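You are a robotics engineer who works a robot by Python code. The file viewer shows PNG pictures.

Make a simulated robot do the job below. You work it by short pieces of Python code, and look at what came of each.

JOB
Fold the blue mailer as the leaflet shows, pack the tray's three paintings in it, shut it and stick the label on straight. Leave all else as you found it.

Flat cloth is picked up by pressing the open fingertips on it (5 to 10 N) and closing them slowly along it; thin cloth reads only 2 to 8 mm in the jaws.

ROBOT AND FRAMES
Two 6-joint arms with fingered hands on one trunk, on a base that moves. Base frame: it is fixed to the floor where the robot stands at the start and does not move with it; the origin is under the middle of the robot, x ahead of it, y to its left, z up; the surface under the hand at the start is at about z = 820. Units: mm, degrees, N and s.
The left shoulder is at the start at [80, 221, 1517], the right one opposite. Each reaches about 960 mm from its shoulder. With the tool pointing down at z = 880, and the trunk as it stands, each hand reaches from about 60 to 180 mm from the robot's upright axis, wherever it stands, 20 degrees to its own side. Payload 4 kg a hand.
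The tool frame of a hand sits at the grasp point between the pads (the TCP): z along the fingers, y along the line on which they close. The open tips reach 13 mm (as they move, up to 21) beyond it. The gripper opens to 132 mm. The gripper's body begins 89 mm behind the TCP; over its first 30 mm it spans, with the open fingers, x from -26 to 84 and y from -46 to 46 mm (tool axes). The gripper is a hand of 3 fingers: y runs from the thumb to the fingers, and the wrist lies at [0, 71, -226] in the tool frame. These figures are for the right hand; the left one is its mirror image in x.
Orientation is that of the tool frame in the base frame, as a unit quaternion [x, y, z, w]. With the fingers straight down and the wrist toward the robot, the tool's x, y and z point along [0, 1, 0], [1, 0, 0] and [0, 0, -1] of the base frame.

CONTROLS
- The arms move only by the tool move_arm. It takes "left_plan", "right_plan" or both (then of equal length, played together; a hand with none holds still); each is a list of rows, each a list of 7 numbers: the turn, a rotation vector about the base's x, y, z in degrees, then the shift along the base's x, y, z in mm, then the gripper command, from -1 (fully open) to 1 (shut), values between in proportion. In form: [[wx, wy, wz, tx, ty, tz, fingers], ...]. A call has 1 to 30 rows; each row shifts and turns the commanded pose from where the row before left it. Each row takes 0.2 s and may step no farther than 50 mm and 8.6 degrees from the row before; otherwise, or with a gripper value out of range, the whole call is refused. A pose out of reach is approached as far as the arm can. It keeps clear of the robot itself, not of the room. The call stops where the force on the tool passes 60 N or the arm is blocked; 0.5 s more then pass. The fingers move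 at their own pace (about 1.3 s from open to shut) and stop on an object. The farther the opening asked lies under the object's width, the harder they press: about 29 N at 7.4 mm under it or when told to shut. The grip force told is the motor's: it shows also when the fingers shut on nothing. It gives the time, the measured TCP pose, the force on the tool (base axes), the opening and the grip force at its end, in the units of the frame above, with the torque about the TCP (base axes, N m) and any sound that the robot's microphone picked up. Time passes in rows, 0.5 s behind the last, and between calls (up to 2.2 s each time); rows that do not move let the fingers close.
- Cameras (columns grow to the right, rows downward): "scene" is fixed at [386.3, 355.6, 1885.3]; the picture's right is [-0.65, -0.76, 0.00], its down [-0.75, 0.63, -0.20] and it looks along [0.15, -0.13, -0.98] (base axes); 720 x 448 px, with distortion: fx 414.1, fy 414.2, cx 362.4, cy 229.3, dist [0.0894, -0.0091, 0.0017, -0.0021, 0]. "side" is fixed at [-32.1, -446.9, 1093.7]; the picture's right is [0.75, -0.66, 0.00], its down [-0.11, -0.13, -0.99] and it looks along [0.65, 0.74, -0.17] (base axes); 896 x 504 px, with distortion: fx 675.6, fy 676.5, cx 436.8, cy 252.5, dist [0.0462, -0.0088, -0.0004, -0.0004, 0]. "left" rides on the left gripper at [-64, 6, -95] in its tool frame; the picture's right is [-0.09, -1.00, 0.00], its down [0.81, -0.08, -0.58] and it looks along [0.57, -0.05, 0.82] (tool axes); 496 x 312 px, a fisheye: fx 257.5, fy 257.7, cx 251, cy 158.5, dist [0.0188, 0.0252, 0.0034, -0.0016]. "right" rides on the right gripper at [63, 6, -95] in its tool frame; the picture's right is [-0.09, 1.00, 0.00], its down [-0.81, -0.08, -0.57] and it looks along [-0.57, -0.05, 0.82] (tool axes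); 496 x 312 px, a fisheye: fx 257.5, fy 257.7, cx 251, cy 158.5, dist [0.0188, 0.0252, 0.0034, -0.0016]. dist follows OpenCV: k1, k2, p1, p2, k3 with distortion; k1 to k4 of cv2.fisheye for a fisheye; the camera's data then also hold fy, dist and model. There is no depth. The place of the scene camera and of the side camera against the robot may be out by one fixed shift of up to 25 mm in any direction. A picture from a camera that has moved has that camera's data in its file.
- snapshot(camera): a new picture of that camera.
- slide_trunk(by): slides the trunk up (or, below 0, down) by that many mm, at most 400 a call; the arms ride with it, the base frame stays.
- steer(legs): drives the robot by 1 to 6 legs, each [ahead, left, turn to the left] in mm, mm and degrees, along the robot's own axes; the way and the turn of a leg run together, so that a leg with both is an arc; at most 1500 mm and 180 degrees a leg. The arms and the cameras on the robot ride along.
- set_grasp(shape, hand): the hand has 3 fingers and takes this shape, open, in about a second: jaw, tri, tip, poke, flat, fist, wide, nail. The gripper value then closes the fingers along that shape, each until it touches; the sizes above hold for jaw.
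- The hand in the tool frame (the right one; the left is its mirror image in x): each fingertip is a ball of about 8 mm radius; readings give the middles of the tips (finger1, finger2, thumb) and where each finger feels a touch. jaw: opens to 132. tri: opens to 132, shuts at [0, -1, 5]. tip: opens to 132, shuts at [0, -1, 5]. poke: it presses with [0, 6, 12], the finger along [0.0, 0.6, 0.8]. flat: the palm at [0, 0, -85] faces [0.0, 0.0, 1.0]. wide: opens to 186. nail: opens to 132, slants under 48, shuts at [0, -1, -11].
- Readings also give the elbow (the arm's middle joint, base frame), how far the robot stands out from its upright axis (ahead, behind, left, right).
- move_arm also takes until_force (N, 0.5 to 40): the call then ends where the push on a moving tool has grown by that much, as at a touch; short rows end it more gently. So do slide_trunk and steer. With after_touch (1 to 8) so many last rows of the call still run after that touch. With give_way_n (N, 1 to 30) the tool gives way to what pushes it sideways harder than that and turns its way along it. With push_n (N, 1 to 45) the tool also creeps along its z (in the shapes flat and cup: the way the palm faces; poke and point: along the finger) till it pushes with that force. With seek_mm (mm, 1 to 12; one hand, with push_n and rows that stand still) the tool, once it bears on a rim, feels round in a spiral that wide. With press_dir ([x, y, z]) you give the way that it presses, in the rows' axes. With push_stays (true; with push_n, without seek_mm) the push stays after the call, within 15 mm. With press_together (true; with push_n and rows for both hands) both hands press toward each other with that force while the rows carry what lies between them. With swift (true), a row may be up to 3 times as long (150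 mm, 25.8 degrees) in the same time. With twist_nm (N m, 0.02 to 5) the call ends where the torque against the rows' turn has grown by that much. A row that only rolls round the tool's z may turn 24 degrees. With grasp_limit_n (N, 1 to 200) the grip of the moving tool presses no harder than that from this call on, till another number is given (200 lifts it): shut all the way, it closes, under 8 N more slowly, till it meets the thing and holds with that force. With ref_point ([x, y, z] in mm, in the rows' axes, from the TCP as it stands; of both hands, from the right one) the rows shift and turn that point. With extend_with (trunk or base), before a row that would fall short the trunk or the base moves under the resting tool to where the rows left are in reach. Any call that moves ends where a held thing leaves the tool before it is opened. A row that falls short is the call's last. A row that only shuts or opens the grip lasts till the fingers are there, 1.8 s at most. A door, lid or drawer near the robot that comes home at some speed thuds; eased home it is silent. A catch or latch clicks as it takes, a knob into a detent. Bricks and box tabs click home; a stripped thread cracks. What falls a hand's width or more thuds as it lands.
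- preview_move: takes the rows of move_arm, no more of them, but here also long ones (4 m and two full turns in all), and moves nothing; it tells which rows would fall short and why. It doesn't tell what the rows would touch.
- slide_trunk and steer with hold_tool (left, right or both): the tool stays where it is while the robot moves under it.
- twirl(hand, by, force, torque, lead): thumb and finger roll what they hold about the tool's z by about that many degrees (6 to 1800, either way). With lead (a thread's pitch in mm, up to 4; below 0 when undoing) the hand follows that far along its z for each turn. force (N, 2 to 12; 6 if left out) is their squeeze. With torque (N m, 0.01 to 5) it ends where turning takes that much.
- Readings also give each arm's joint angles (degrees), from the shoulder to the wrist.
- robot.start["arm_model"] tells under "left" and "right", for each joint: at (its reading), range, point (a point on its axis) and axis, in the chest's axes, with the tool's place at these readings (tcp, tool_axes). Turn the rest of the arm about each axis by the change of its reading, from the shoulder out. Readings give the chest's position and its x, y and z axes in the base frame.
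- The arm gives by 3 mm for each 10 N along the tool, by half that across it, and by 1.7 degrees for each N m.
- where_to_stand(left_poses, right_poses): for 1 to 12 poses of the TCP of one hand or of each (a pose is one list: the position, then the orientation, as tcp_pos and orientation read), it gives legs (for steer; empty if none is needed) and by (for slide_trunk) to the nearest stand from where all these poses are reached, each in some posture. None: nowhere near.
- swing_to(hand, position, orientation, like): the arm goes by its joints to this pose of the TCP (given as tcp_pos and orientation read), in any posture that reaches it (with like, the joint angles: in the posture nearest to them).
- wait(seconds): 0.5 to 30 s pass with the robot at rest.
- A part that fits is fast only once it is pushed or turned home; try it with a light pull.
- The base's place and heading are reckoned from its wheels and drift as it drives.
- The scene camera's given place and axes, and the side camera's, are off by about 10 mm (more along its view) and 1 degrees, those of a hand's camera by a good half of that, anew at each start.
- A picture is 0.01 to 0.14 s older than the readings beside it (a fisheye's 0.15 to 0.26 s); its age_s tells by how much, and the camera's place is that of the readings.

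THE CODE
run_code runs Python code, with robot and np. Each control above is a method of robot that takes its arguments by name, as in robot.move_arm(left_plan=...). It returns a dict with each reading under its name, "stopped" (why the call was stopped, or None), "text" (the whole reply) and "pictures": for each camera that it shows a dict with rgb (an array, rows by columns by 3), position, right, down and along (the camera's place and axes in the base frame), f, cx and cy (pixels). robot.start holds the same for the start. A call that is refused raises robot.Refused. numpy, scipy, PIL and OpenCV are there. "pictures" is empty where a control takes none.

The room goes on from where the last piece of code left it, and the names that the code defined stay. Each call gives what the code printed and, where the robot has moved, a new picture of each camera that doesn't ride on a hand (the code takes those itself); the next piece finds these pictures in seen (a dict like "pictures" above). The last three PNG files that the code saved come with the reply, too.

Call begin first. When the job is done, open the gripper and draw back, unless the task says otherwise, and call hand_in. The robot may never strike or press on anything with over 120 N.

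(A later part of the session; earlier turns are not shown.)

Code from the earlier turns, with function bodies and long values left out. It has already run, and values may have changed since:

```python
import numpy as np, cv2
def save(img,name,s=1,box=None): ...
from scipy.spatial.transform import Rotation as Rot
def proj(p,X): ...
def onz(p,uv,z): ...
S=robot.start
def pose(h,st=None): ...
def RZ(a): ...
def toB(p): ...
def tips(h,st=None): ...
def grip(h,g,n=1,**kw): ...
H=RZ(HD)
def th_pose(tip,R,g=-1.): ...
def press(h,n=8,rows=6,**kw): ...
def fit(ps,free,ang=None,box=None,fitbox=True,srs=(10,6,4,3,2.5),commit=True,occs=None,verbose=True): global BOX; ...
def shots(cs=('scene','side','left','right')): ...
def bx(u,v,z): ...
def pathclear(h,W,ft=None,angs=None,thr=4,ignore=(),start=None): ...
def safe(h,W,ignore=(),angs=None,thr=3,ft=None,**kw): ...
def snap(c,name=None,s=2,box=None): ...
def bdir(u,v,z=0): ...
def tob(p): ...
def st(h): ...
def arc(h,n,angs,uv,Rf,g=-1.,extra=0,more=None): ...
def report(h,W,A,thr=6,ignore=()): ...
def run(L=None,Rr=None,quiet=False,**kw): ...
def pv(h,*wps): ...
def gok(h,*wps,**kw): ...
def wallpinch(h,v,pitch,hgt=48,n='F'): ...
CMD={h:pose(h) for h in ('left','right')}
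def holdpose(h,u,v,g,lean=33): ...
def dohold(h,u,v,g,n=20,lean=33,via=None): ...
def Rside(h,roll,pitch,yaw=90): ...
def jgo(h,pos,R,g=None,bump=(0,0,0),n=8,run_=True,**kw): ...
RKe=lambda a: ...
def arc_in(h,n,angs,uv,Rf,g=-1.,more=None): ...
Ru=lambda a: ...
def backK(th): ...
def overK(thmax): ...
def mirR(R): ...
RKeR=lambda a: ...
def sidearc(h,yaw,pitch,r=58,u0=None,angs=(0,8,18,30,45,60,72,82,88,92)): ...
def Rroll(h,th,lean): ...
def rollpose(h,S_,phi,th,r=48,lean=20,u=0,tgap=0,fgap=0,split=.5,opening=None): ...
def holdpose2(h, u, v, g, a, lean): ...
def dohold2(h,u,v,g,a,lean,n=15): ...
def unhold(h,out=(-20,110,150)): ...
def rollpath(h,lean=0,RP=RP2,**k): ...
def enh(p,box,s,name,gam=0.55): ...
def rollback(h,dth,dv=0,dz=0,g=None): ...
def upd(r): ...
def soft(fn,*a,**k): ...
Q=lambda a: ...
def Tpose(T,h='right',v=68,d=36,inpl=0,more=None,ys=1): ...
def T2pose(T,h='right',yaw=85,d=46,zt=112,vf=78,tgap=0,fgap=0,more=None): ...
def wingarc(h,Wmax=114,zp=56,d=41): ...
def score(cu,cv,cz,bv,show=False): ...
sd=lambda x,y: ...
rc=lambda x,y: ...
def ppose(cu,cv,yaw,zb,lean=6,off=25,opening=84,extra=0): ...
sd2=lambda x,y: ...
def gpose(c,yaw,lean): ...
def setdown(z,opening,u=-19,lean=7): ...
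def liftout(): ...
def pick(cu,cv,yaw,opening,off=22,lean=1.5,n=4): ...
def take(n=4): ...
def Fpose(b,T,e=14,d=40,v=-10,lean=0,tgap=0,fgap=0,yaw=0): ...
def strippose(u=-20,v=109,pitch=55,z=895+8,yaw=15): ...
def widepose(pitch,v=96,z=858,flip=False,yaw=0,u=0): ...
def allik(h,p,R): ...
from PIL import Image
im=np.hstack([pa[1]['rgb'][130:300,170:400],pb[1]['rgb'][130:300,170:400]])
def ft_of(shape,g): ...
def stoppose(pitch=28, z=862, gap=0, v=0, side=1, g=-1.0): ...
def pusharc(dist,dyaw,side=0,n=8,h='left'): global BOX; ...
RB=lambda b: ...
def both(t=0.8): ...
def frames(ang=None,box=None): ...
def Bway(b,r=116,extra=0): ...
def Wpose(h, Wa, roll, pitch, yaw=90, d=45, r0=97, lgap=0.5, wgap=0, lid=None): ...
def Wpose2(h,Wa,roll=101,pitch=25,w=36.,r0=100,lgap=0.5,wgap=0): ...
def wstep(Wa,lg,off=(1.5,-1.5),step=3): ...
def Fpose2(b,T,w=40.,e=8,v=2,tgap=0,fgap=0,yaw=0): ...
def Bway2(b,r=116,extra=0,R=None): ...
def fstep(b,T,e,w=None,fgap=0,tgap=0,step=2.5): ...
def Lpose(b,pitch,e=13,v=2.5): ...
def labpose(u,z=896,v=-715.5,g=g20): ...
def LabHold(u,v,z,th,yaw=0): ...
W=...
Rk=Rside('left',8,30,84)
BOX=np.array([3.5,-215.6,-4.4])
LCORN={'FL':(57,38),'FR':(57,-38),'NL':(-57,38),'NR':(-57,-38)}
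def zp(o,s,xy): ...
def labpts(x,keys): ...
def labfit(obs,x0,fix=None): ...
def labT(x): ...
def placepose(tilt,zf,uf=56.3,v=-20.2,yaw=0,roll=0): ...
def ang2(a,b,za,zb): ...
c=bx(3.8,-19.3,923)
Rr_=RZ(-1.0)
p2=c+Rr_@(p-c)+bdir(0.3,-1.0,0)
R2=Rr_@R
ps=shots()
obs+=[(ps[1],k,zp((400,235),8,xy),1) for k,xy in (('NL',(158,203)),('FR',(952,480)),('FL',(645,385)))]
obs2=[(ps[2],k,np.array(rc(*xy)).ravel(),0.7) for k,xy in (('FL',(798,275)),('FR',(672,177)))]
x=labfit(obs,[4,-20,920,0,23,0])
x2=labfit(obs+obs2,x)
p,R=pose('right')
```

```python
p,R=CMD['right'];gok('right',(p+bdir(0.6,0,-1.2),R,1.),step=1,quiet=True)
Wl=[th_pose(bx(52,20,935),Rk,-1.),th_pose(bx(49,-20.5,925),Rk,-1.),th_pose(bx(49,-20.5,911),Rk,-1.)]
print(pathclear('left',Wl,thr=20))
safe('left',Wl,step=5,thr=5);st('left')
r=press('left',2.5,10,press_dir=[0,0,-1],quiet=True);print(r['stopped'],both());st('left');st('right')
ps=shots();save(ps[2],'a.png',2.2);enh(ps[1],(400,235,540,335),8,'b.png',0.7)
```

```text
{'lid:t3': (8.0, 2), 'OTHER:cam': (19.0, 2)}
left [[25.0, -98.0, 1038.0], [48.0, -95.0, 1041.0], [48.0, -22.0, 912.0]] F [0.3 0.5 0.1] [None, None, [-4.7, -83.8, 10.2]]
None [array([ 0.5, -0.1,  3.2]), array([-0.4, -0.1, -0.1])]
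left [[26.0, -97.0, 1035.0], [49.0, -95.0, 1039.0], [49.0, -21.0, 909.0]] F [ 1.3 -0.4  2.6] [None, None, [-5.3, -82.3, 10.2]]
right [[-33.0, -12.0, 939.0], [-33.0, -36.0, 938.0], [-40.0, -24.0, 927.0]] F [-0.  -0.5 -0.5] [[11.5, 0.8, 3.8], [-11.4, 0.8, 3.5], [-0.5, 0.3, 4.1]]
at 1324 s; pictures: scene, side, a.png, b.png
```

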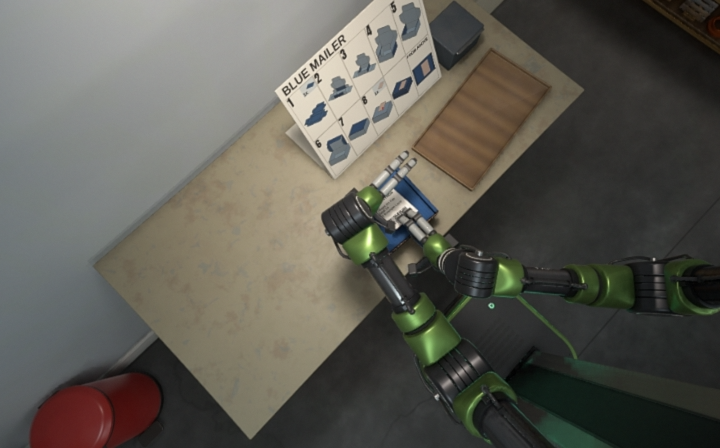

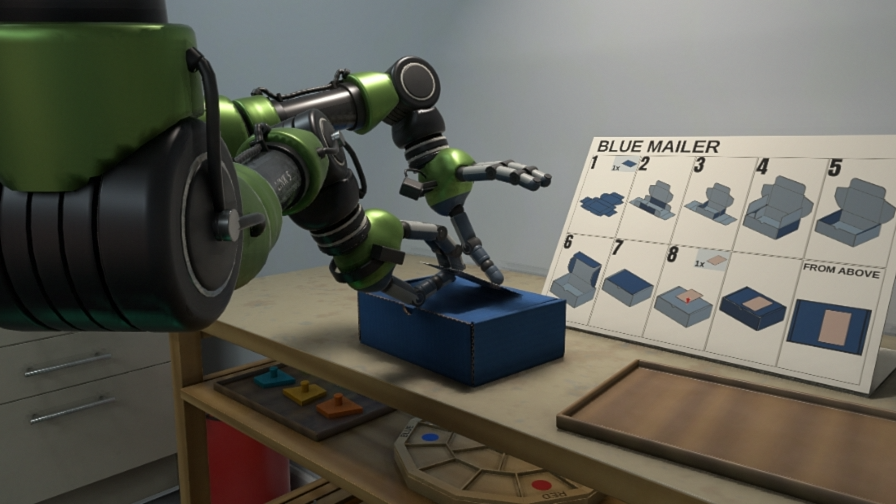

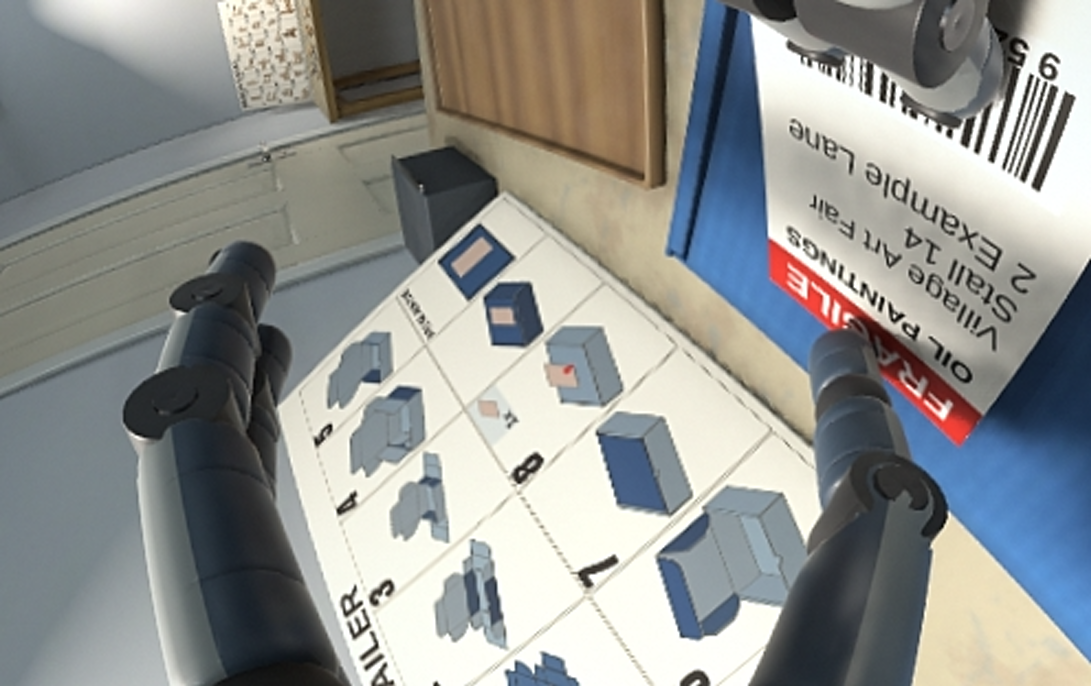

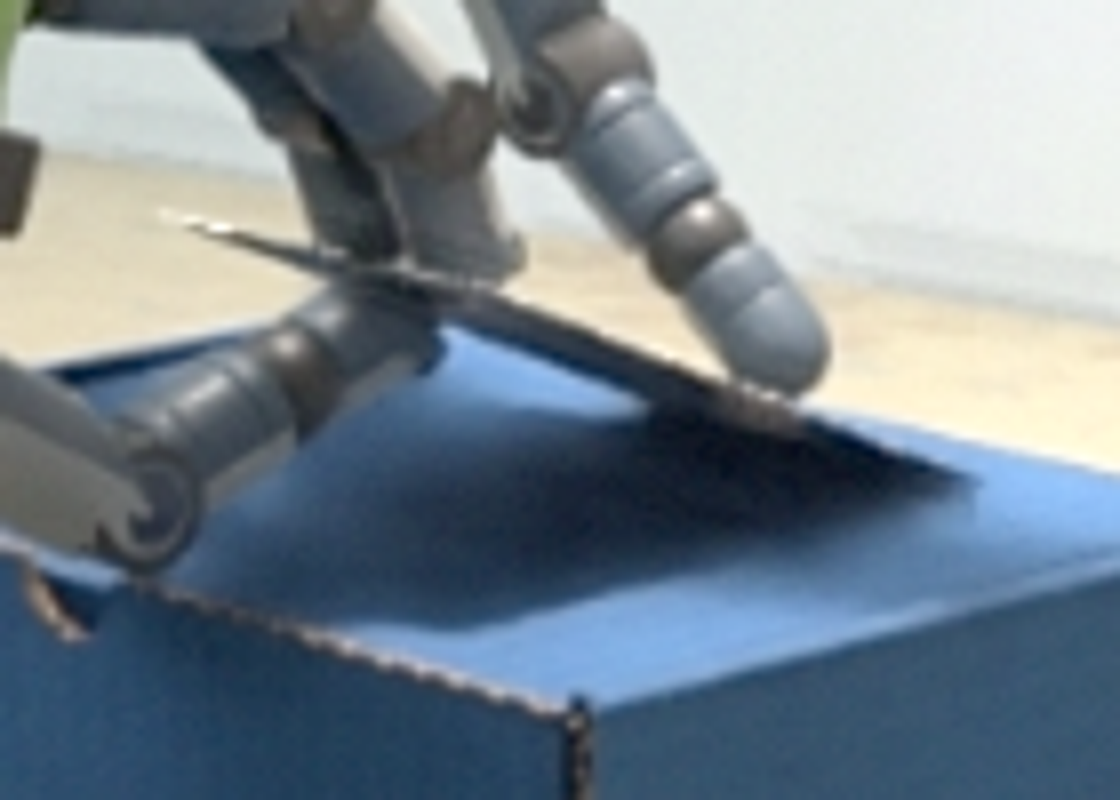

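```python
a=tob(onz(ps[2],np.array([np.array(rc(*xy)).ravel() for xy in ((959,446),(768,278))]),895));b=tob(onz(ps[2],np.array([np.array(rc(*xy)).ravel() for xy in ((1085,655),(684,259))]),895))
print(a.round(1),b.round(1),[round(float(np.degrees(np.arctan2(x[0][0]-x[1][0],x[0][1]-x[1][1]))),1) for x in (a,b)])
g8=1-8/66
p,R=CMD['right']
soft(run,None,[[0,0,0,*(R[:,1]*1.5),g8],[0,0,0,*(R[:,1]*1.5),g8],[0]*6+[g8],[0]*6+[g8]],quiet=True)
soft(grip,'right',g8,3);print(S['right_grip_width'],both());st('right');st('left')
p,R=CMD['right']
soft(gok,'right',(p+bdir(-10,0,0),R,g8),step=2,quiet=True)
soft(gok,'right',(p+bdir(-30,0,0),R,g8),step=3,quiet=True);print(both());st('right');st('left')
ps=shots();save(ps[2],'a.png',2.2);enh(ps[1],(400,235,540,335),8,'b.png',0.7);save(ps[3],'c.png',2.2)
```

```text
[[ 54.5  16.8 895. ]
 [ 53.7 -58.8 895. ]] [[ 73.3  81.9 895. ]
 [ 70.5 -96.3 895. ]] [0.6, 0.9]
8.4 [array([ 1.2, -0.6,  1.8]), array([-0. ,  0.1, -0.2])]
right [[-29.0, -13.0, 944.0], [-30.0, -36.0, 945.0], [-39.0, -24.0, 926.0]] F [-0.8 -0.1 -1.2] None
left [[26.0, -96.0, 1037.0], [49.0, -94.0, 1040.0], [48.0, -21.0, 910.0]] F [0.7 0.5 2.1] [None, None, [-5.0, -84.0, 9.3]]
[array([-0.2, -0.1, -0. ]), array([-0.2,  0.1,  0.1])]
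right [[-59.0, -13.0, 942.0], [-60.0, -37.0, 942.0], [-70.0, -24.0, 919.0]] F [-0.9  1.  -0.3] None
left [[26.0, -97.0, 1032.0], [49.0, -95.0, 1036.0], [48.0, -21.0, 906.0]] F [0.  0.4 0.5] [None, None, [-4.5, -83.5, 9.8]]
at 1331 s; pictures: scene, side, a.png, b.png, c.png
```

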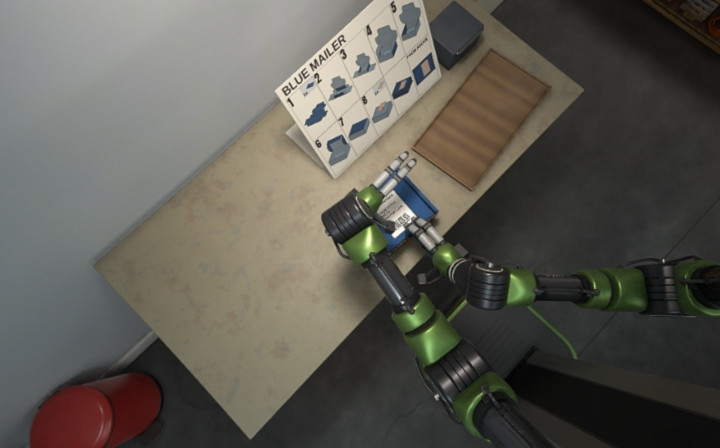

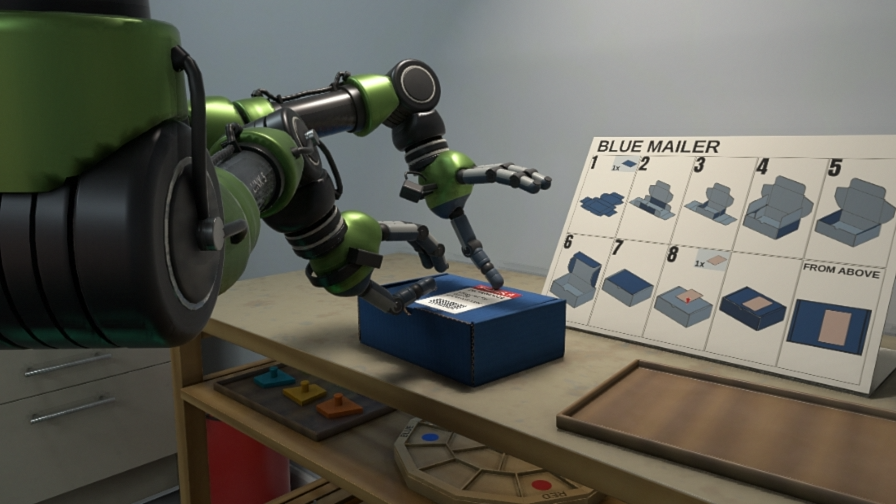

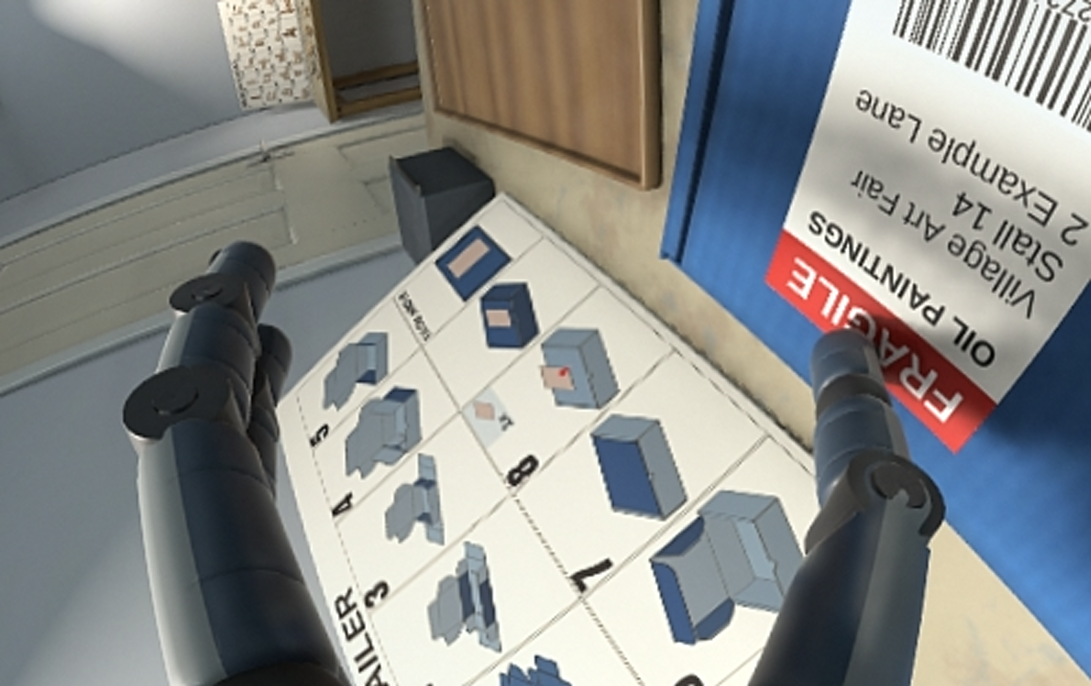

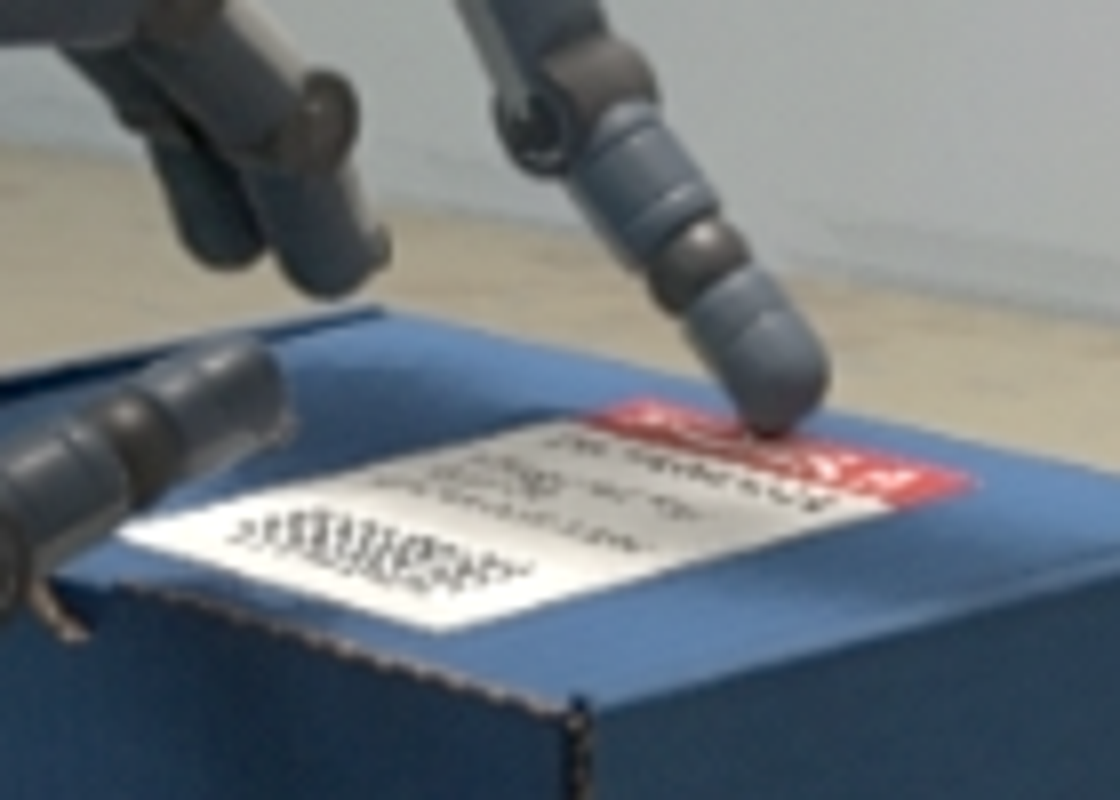

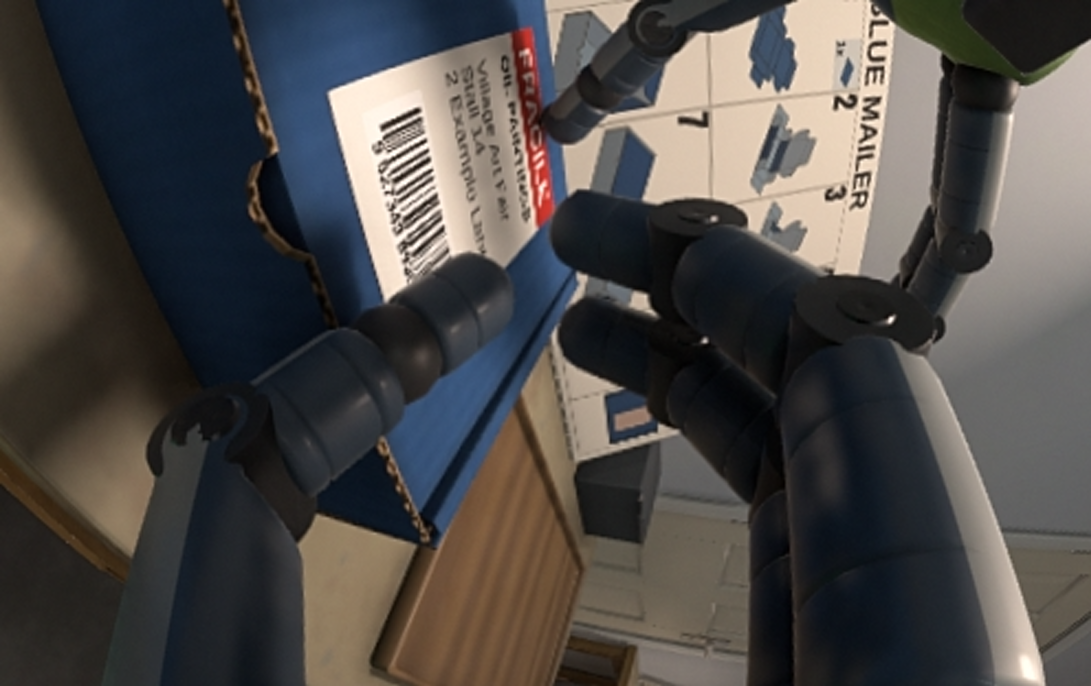

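```python
CMD['left']=pose('left');p,R=CMD['left']
gok('left',(p+[0,0,12],R,-1.),step=3,quiet=True)
safe('left',[th_pose(bx(20,40,950),Rk,-1.),th_pose(bx(0,170,960),Rk,-1.)],step=15,thr=5)
p,R=CMD['right']
safe('right',[(p+bdir(-30,0,15),R,g8),(p+bdir(-45,-130,70),RZ(15)@R,g8)],step=15,thr=5)
def labelcheck():
    ims=[snap('scene') for _ in range(4)];p=dict(ims[0]);p['rgb']=np.mean([i['rgb'] for i in ims],0)
    s=5;U=np.arange(95,-95,-1/s);V=np.arange(125,-125,-1/s);UU,VV=np.meshgrid(U,V,indexing='ij')
    Z=895.5+(UU-57)*0.042
    X=bx(0,0,0)+np.stack([UU,VV,Z],-1).reshape(-1,3)@(H@RZ(BOX[2])).T
    uv=proj(p,X).reshape(*UU.shape,2).astype(np.float32)
    im=cv2.remap(p['rgb'].astype(np.float32),uv[...,0],uv[...,1],cv2.INTER_CUBIC)
    Image.fromarray(np.clip(im*1.25,0,255).astype(np.uint8)).save('a.png')
    Rr=im[...,0];bl=im[...,2]-im[...,0]
    def edge(ch,axis,fixed,c0,half=7):
        out=[]
        for t in fixed:
            if axis=='v':
                i=int((95-t)*s);j=int((125-c0)*s);pr=ch[i-5:i+6,j-half*s:j+half*s].mean(0);xs=V[j-half*s:j+half*s]
            else:
                j=int((125-t)*s);i=int((95-c0)*s);pr=ch[i-half*s:i+half*s,j-5:j+6].mean(1);xs=U[i-half*s:i+half*s]
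            g=np.abs(np.gradient(pr))**2;g[g<0.3*g.max()]=0;out.append((g*xs).sum()/g.sum())
        k=np.polyfit(fixed,out,1);return round(k[1]+k[0]*np.mean(fixed),1),round(np.degrees(k[0])*(1 if axis=='v' else -1),2)
    us=np.arange(-48,34,4.);print('label left',edge(Rr,'v',us,17),'right',edge(Rr,'v',us,-59))
    vs=np.arange(-52,12,4.);print('label far',edge(Rr,'u',vs,56),'near',edge(Rr,'u',vs,-58))
    def valley(c0):
        out=[];us=np.arange(-60,60,4.)
        for t in us:
            i=int((95-t)*s);j=int((125-c0)*s);pr=im[i-5:i+6,j-25:j+25,2].mean(0);w=np.maximum(0,np.percentile(pr,45)-pr);out.append((w*V[j-25:j+25]).sum()/w.sum())
        k=np.polyfit(us,out,1);return round(k[1],1),round(np.degrees(k[0]),2)
    print('lid gaps',valley(99),valley(-99))
    vs=np.arange(-90,90,6.);print('box back',edge(bl,'u',vs,77),'front',edge(bl,'u',np.r_[np.arange(-90,-20,6.),np.arange(20,90,6.)],-76))
labelcheck()
```

```text
label left (np.float64(16.4), np.float64(-1.16)) right (np.float64(-61.0), np.float64(-1.08))
label far (np.float64(55.5), np.float64(-1.41)) near (np.float64(-58.9), np.float64(-1.45))
lid gaps (np.float64(98.8), np.float64(-0.5)) (np.float64(-100.5), np.float64(-0.0))
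box back (np.float64(75.5), np.float64(-0.64)) front (np.float64(-75.0), np.float64(-0.7))
at 1339 s; pictures: scene, side, a.png
```

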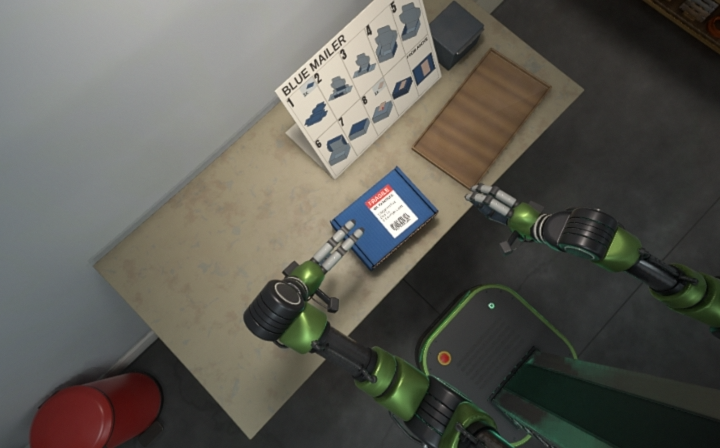

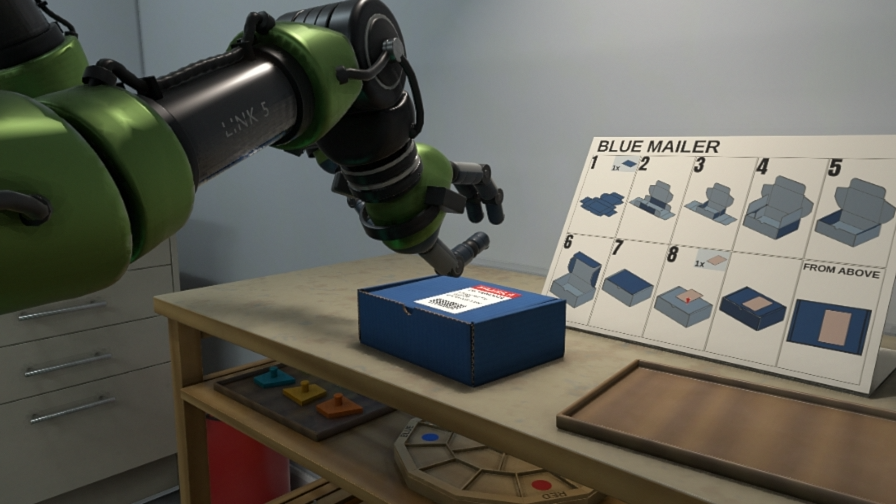

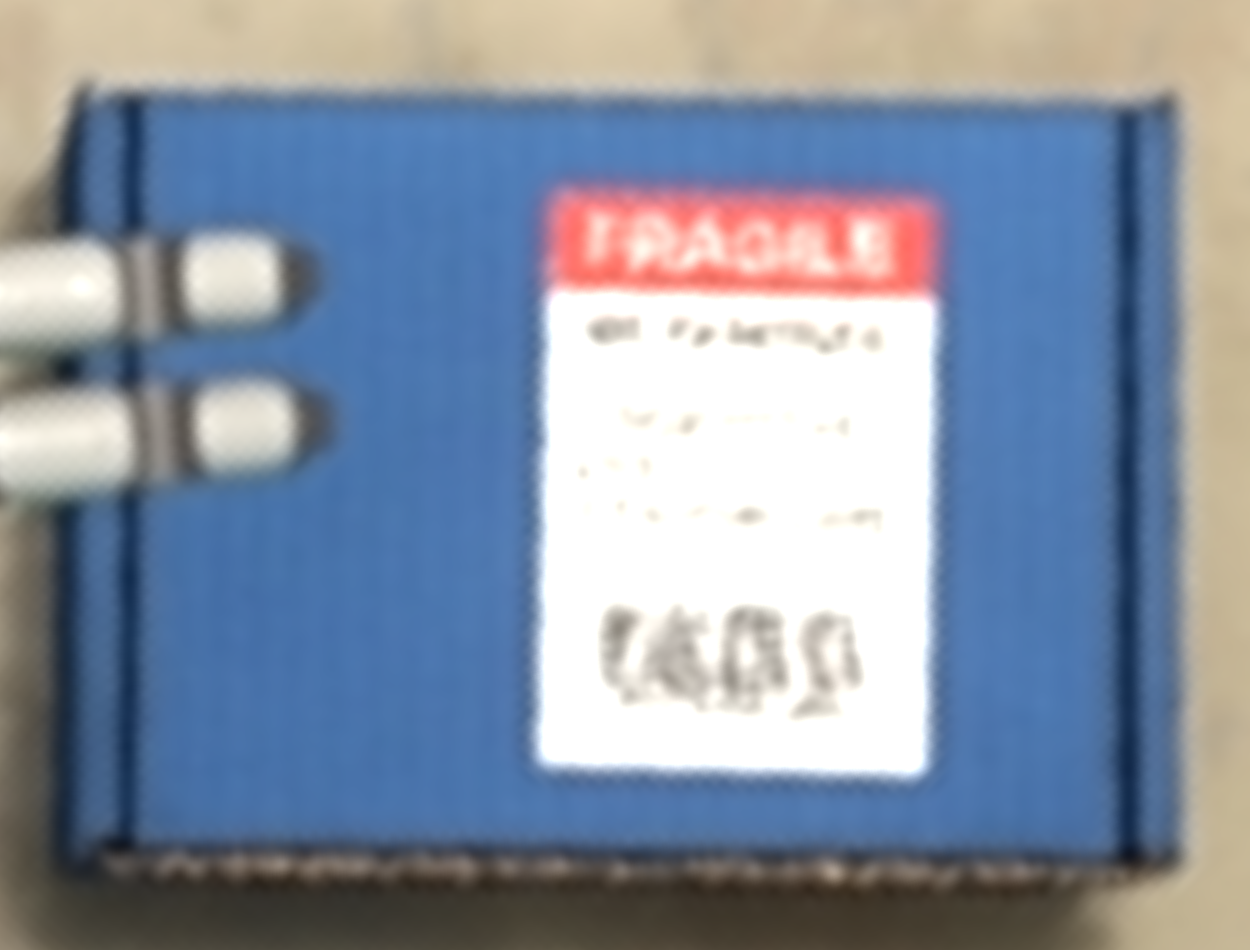

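```python
def lz(u): return 895.8+(u-57)*0.042+8.5
safe('left',[th_pose(bx(-2,-22,935),Rk,-1.)],step=15,thr=5)
for u,v in ((-2,-22),(42,3),(42,-47),(-2,-47),(-45,-47),(-45,3),(-2,3),(-45,-22),(42,-22)):
    gok('left',th_pose(bx(u,v,lz(u)+14),Rk,-1.),step=12,quiet=True)
    gok('left',th_pose(bx(u,v,lz(u)+3),Rk,-1.),step=4,quiet=True)
    r=run([[0]*6+[-1.]]*12,None,push_n=9,press_dir=[0,0,-1],quiet=True)
    print((u,v),tob(tips('left'))[2].round(1),(np.array(S['left_force'])@H).round(1),r['stopped'])
    CMD['left']=pose('left');p,R=CMD['left']
    gok('left',(p+[0,0,16],R,-1.),step=4,quiet=True)
safe('left',[th_pose(bx(20,40,950),Rk,-1.),th_pose(bx(0,215,960),Rk,-1.)],step=15,thr=3)
labelcheck()
```

```text
(-2, -22) [ -3.6 -24.3 904. ] [-1.3 -1.1 10.4] None
(42, 3) [ 41.9   1.2 904.6] [-2.8  0.4 11. ] None
(42, -47) [ 40.7 -46.1 904.5] [-2.1 -0.5 11.9] None
(-2, -47) [ -2.8 -45.8 902.2] [-1.2  0.1 10.7] None
(-45, -47) [-46.4 -48.  901.2] [-1.3  0.   9.8] None
(-45, 3) [-47.4   3.2 900.3] [-1.9 -0.1 10.2] None
(-2, 3) [ -2.4   1.  901.9] [-1.9 -0.4 10.7] None
(-45, -22) [-46.  -23.6 901.5] [-2.3  0.6 10.9] None
(42, -22) [ 41.7 -22.6 903.5] [-1.7 -0.8 10.7] None
label left (np.float64(16.4), np.float64(-1.18)) right (np.float64(-61.0), np.float64(-1.07))
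label far (np.float64(55.5), np.float64(-1.26)) near (np.float64(-58.8), np.float64(-1.41))
lid gaps (np.float64(98.9), np.float64(-0.43)) (np.float64(-100.5), np.float64(-0.01))
box back (np.float64(75.6), np.float64(-0.63)) front (np.float64(-74.9), np.float64(-0.68))
at 1407 s; pictures: scene, side, a.png
```

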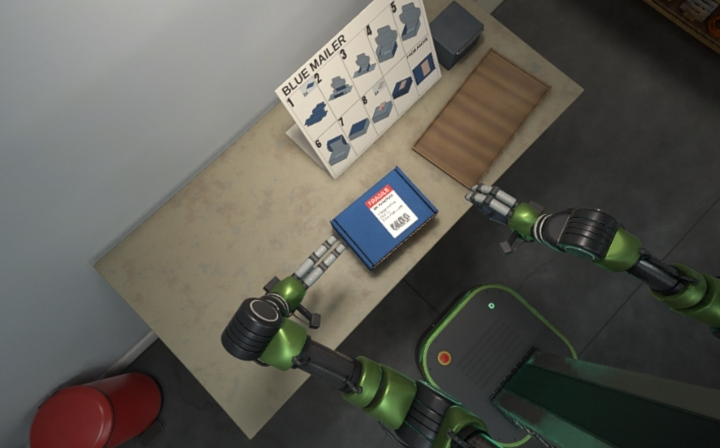

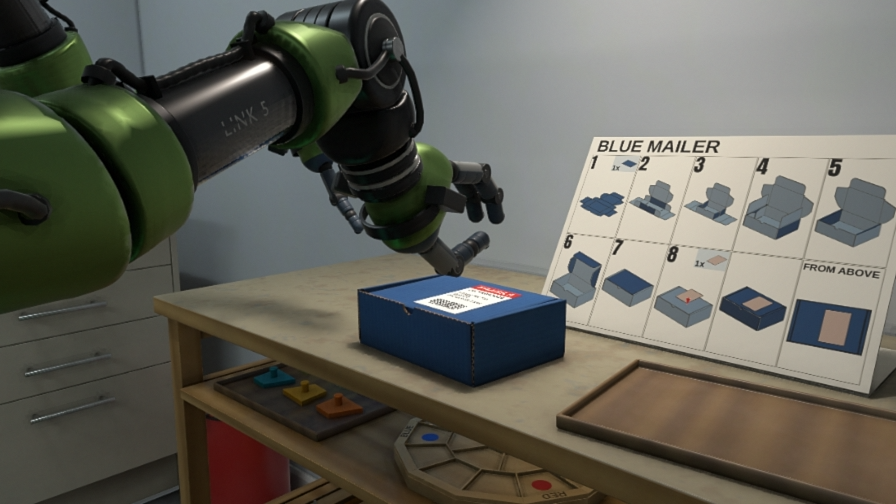

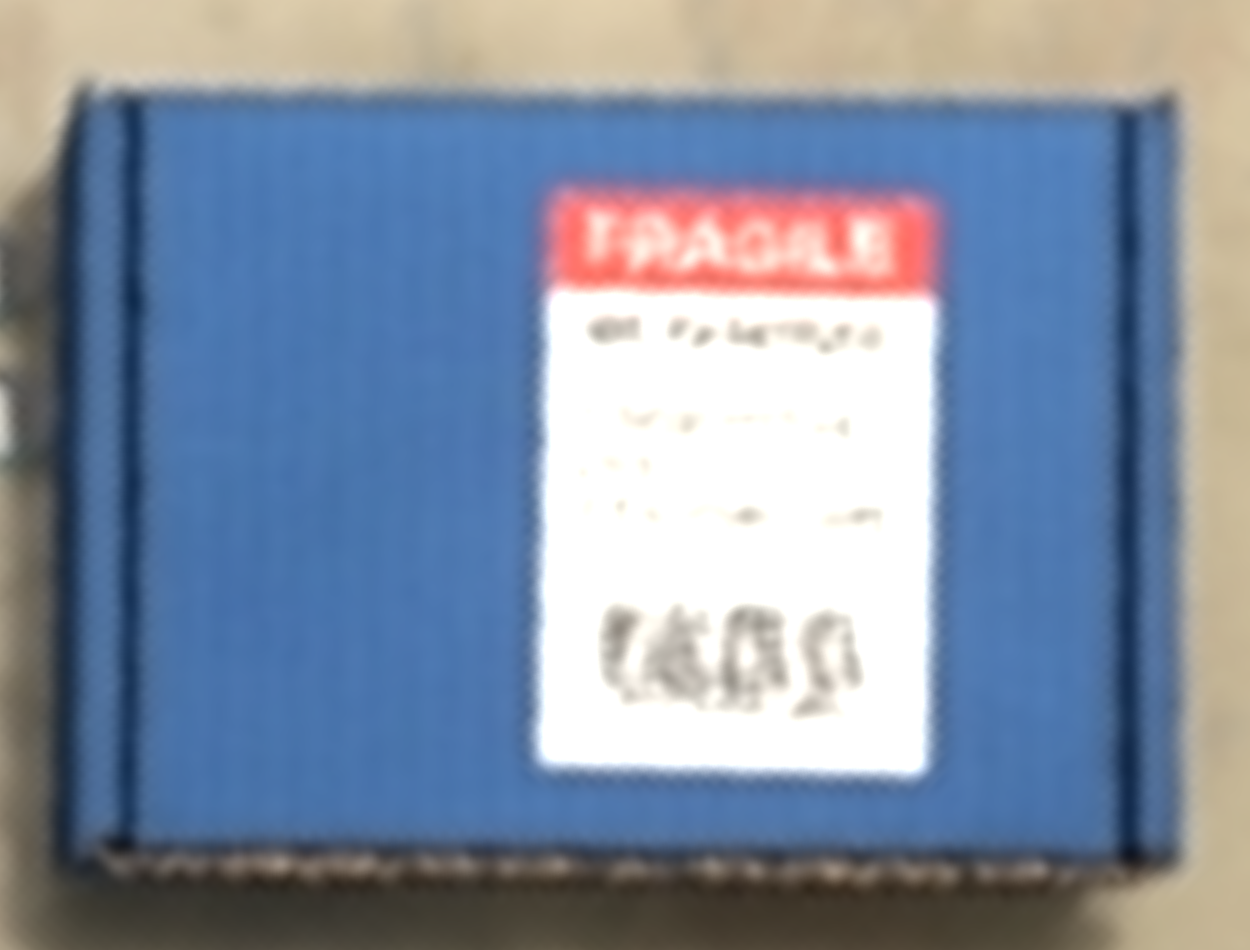

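```python
safe('left',[th_pose(bx(0,40,950),Rk,-1.),th_pose(bx(-4,-22,lz(-4)+14),Rk,-1.)],step=15,thr=5)
gok('left',th_pose(bx(-4,-22,lz(-4)+3),Rk,-1.),step=4,quiet=True)
d=bdir(0.5,0,0)
r=run([[0]*6+[-1.]]*8+[[0,0,0,*d,-1.]]*9+[[0]*6+[-1.]]*3,None,push_n=2,press_dir=[0,0,-1],quiet=True)
print(tob(tips('left'))[2].round(1),both()[0])
CMD['left']=pose('left');p,R=CMD['left']
gok('left',(p+[0,0,16],R,-1.),step=4,quiet=True)
safe('left',[th_pose(bx(20,40,950),Rk,-1.),th_pose(bx(0,230,970),Rk,-1.)],step=15,thr=3)
labelcheck()
```

```text
[ -0.2 -21.1 903.1] [-0.1  0.4  1.5]
label left (np.float64(16.4), np.float64(-1.18)) right (np.float64(-61.0), np.float64(-1.09))
label far (np.float64(55.5), np.float64(-1.29)) near (np.float64(-58.8), np.float64(-1.37))
lid gaps (np.float64(98.9), np.float64(-0.42)) (np.float64(-100.5), np.float64(-0.02))
box back (np.float64(75.6), np.float64(-0.66)) front (np.float64(-74.9), np.float64(-0.69))
at 1424 s; pictures: scene, side, a.png
```

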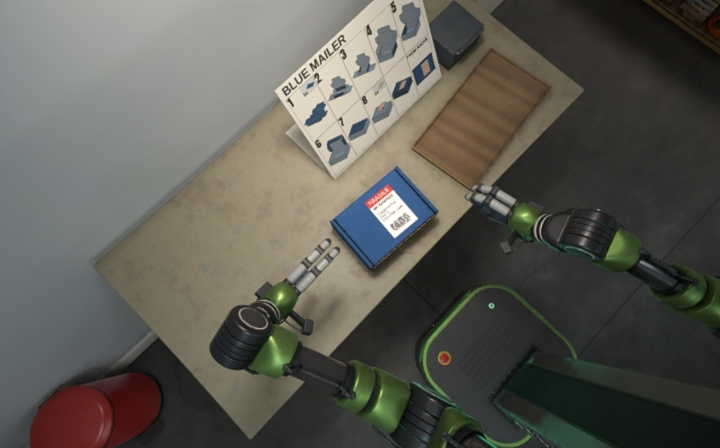

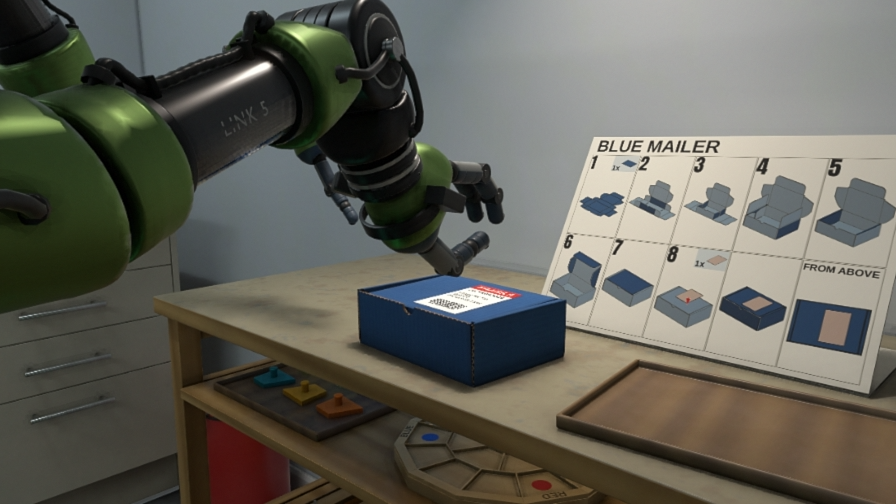

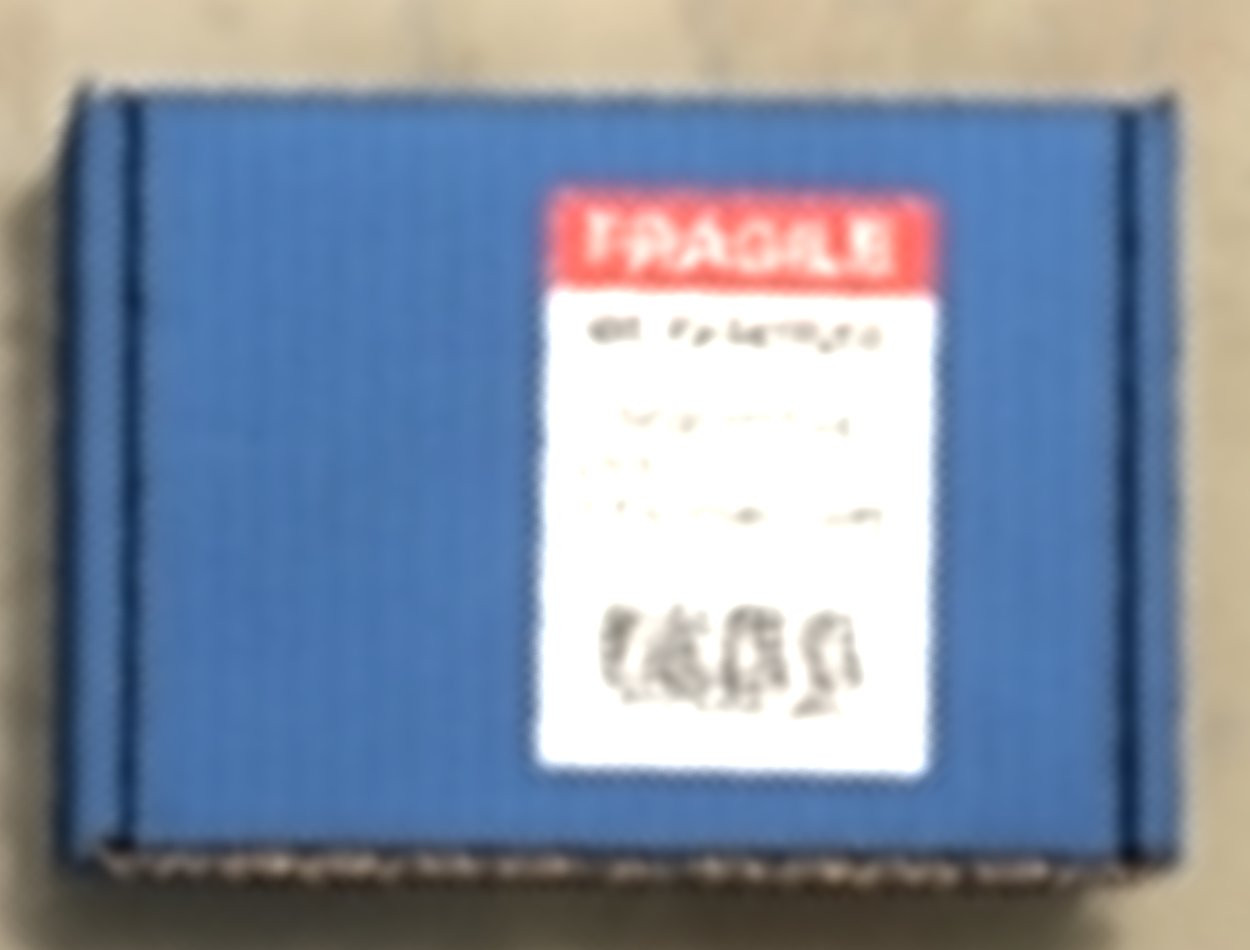

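```python
grip('right',-1.,1,grasp_limit_n=200);grip('right',-1.,6)
r=upd(robot.slide_trunk(by=140))
for h in ('left','right'): CMD[h]=pose(h)
p,R=CMD['left'];safe('left',[(p+bdir(-90,80,0),R,-1.)],step=25)
p,R=CMD['right'];W=[(p+bdir(-20,-50,0),R,-1.)]
if not pv('right',*W): safe('right',W,step=25)
upd(robot.wait(seconds=10))
print(S['left_grip_width'],S['right_grip_width'],toB(pose('left')[0]).round(),toB(pose('right')[0]).round())
ps=shots();fit(ps[:2],['lid','F'],commit=False)
s0=robot.start['pictures']['scene']['rgb'];s1=ps[0]['rgb']
im=np.hstack([s0[0:300,230:620],s1[0:300,230:620]]);Image.fromarray(im).resize((1560,600),Image.BICUBIC).save('a.png')
bl=((s0.astype(int)+s1)//2).astype(np.uint8)[0:220,260:600];Image.fromarray(bl).resize((1360,880),Image.BICUBIC).save('b.png')
enh(ps[1],(335,255,595,400),5,'c.png',0.75)
```

```text
left hand would fall short: row 1 (row 1: joint 5 at its end (1 is at the shoulder); short by 42.0 mm and 0.0 degrees; no clear posture reaches the last pose from here; it does with the base -71.0 mm ahead and 71.0 to the left; it does with the tool turned by [10.0, -4.0, 11.0] degrees about the base axes; with extend_with the robot looks for a place from which the rows are in reach)
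left fingertips at the last pose, as now bent (base frame): [[405.0, 395.0, 1239.0], [429.0, 397.0, 1242.0], [428.0, 471.0, 1111.0]]
left maxerr 13.8 at 3/4 min [  22.   19.   90.   25. -115. -111.] max [  33.   24.   96.   27. -113. -102.] end [  33.   19.   96.   27. -115. -111.] jump 4.0
Traceback (most recent call last):
  File "code230", line 5, in <module>
    p,R=CMD['left'];safe('left',[(p+bdir(-90,80,0),R,-1.)],step=25)
                    ~~~~^^^^^^^^^^^^^^^^^^^^^^^^^^^^^^^^^^^^^^^^^^^
  File "code34", line 18, in safe
    kw.setdefault('quiet',True);r=gok(h,*W,**kw)
                                  ~~~^^^^^^^^^^^
  File "code68", line 16, in gok
    if t: print(t);check(h,*wps);raise RuntimeError('path out of reach, not run')
                                 ^^^^^^^^^^^^^^^^^^^^^^^^^^^^^^^^^^^^^^^^^^^^^^^^
RuntimeError: path out of reach, not run
at 1429 s; pictures: scene, side
```

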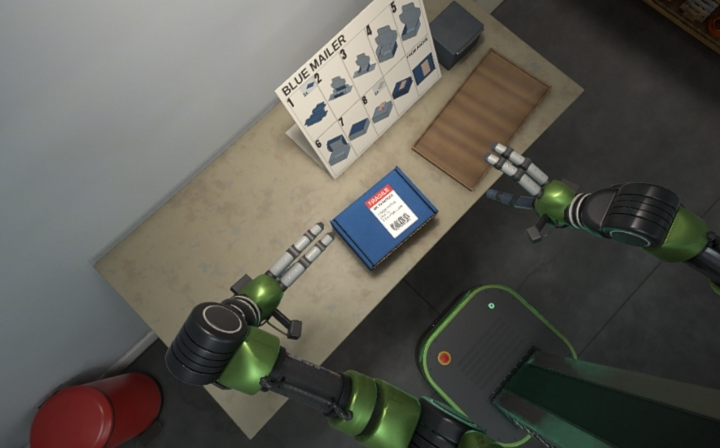

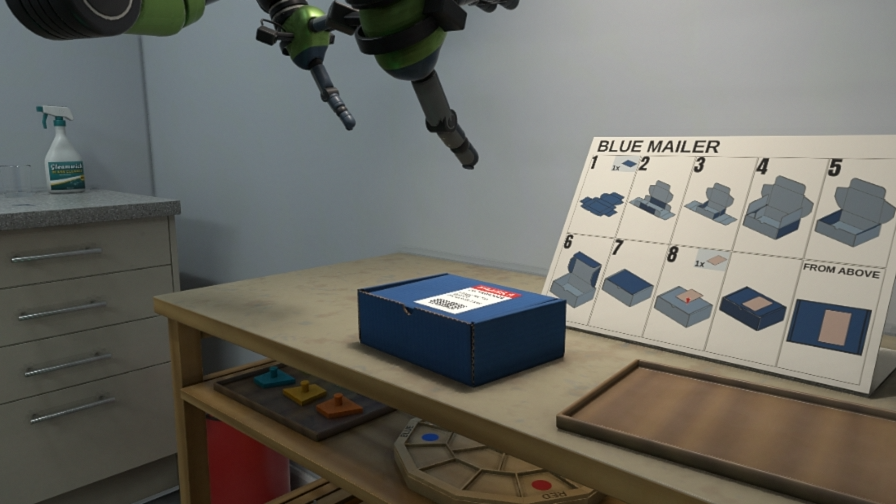

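```python
upd(robot.wait(seconds=10))
print(S['left_grip_width'],S['right_grip_width'],toB(pose('left')[0]).round(),toB(pose('right')[0]).round())
ps=shots();fit(ps[:2],['lid','F'],commit=False)
s0=robot.start['pictures']['scene']['rgb'];s1=ps[0]['rgb']
im=np.hstack([s0[0:300,230:620],s1[0:300,230:620]]);Image.fromarray(im).resize((1560,600),Image.BICUBIC).save('a.png')
bl=((s0.astype(int)+s1)//2).astype(np.uint8)[0:220,260:600];Image.fromarray(bl).resize((1360,880),Image.BICUBIC).save('b.png')
enh(ps[1],(335,255,595,400),5,'c.png',0.75)
```

```text
131.7 131.2 [  14.  -16. 1178.] [-121. -360. 1146.]
fit box [   4.3 -215.5   -5. ] {'lid': 91.5, 'F': 87.7} med 0.26 n 630
at 1439 s; pictures: scene, side, a.png, b.png, c.png
```

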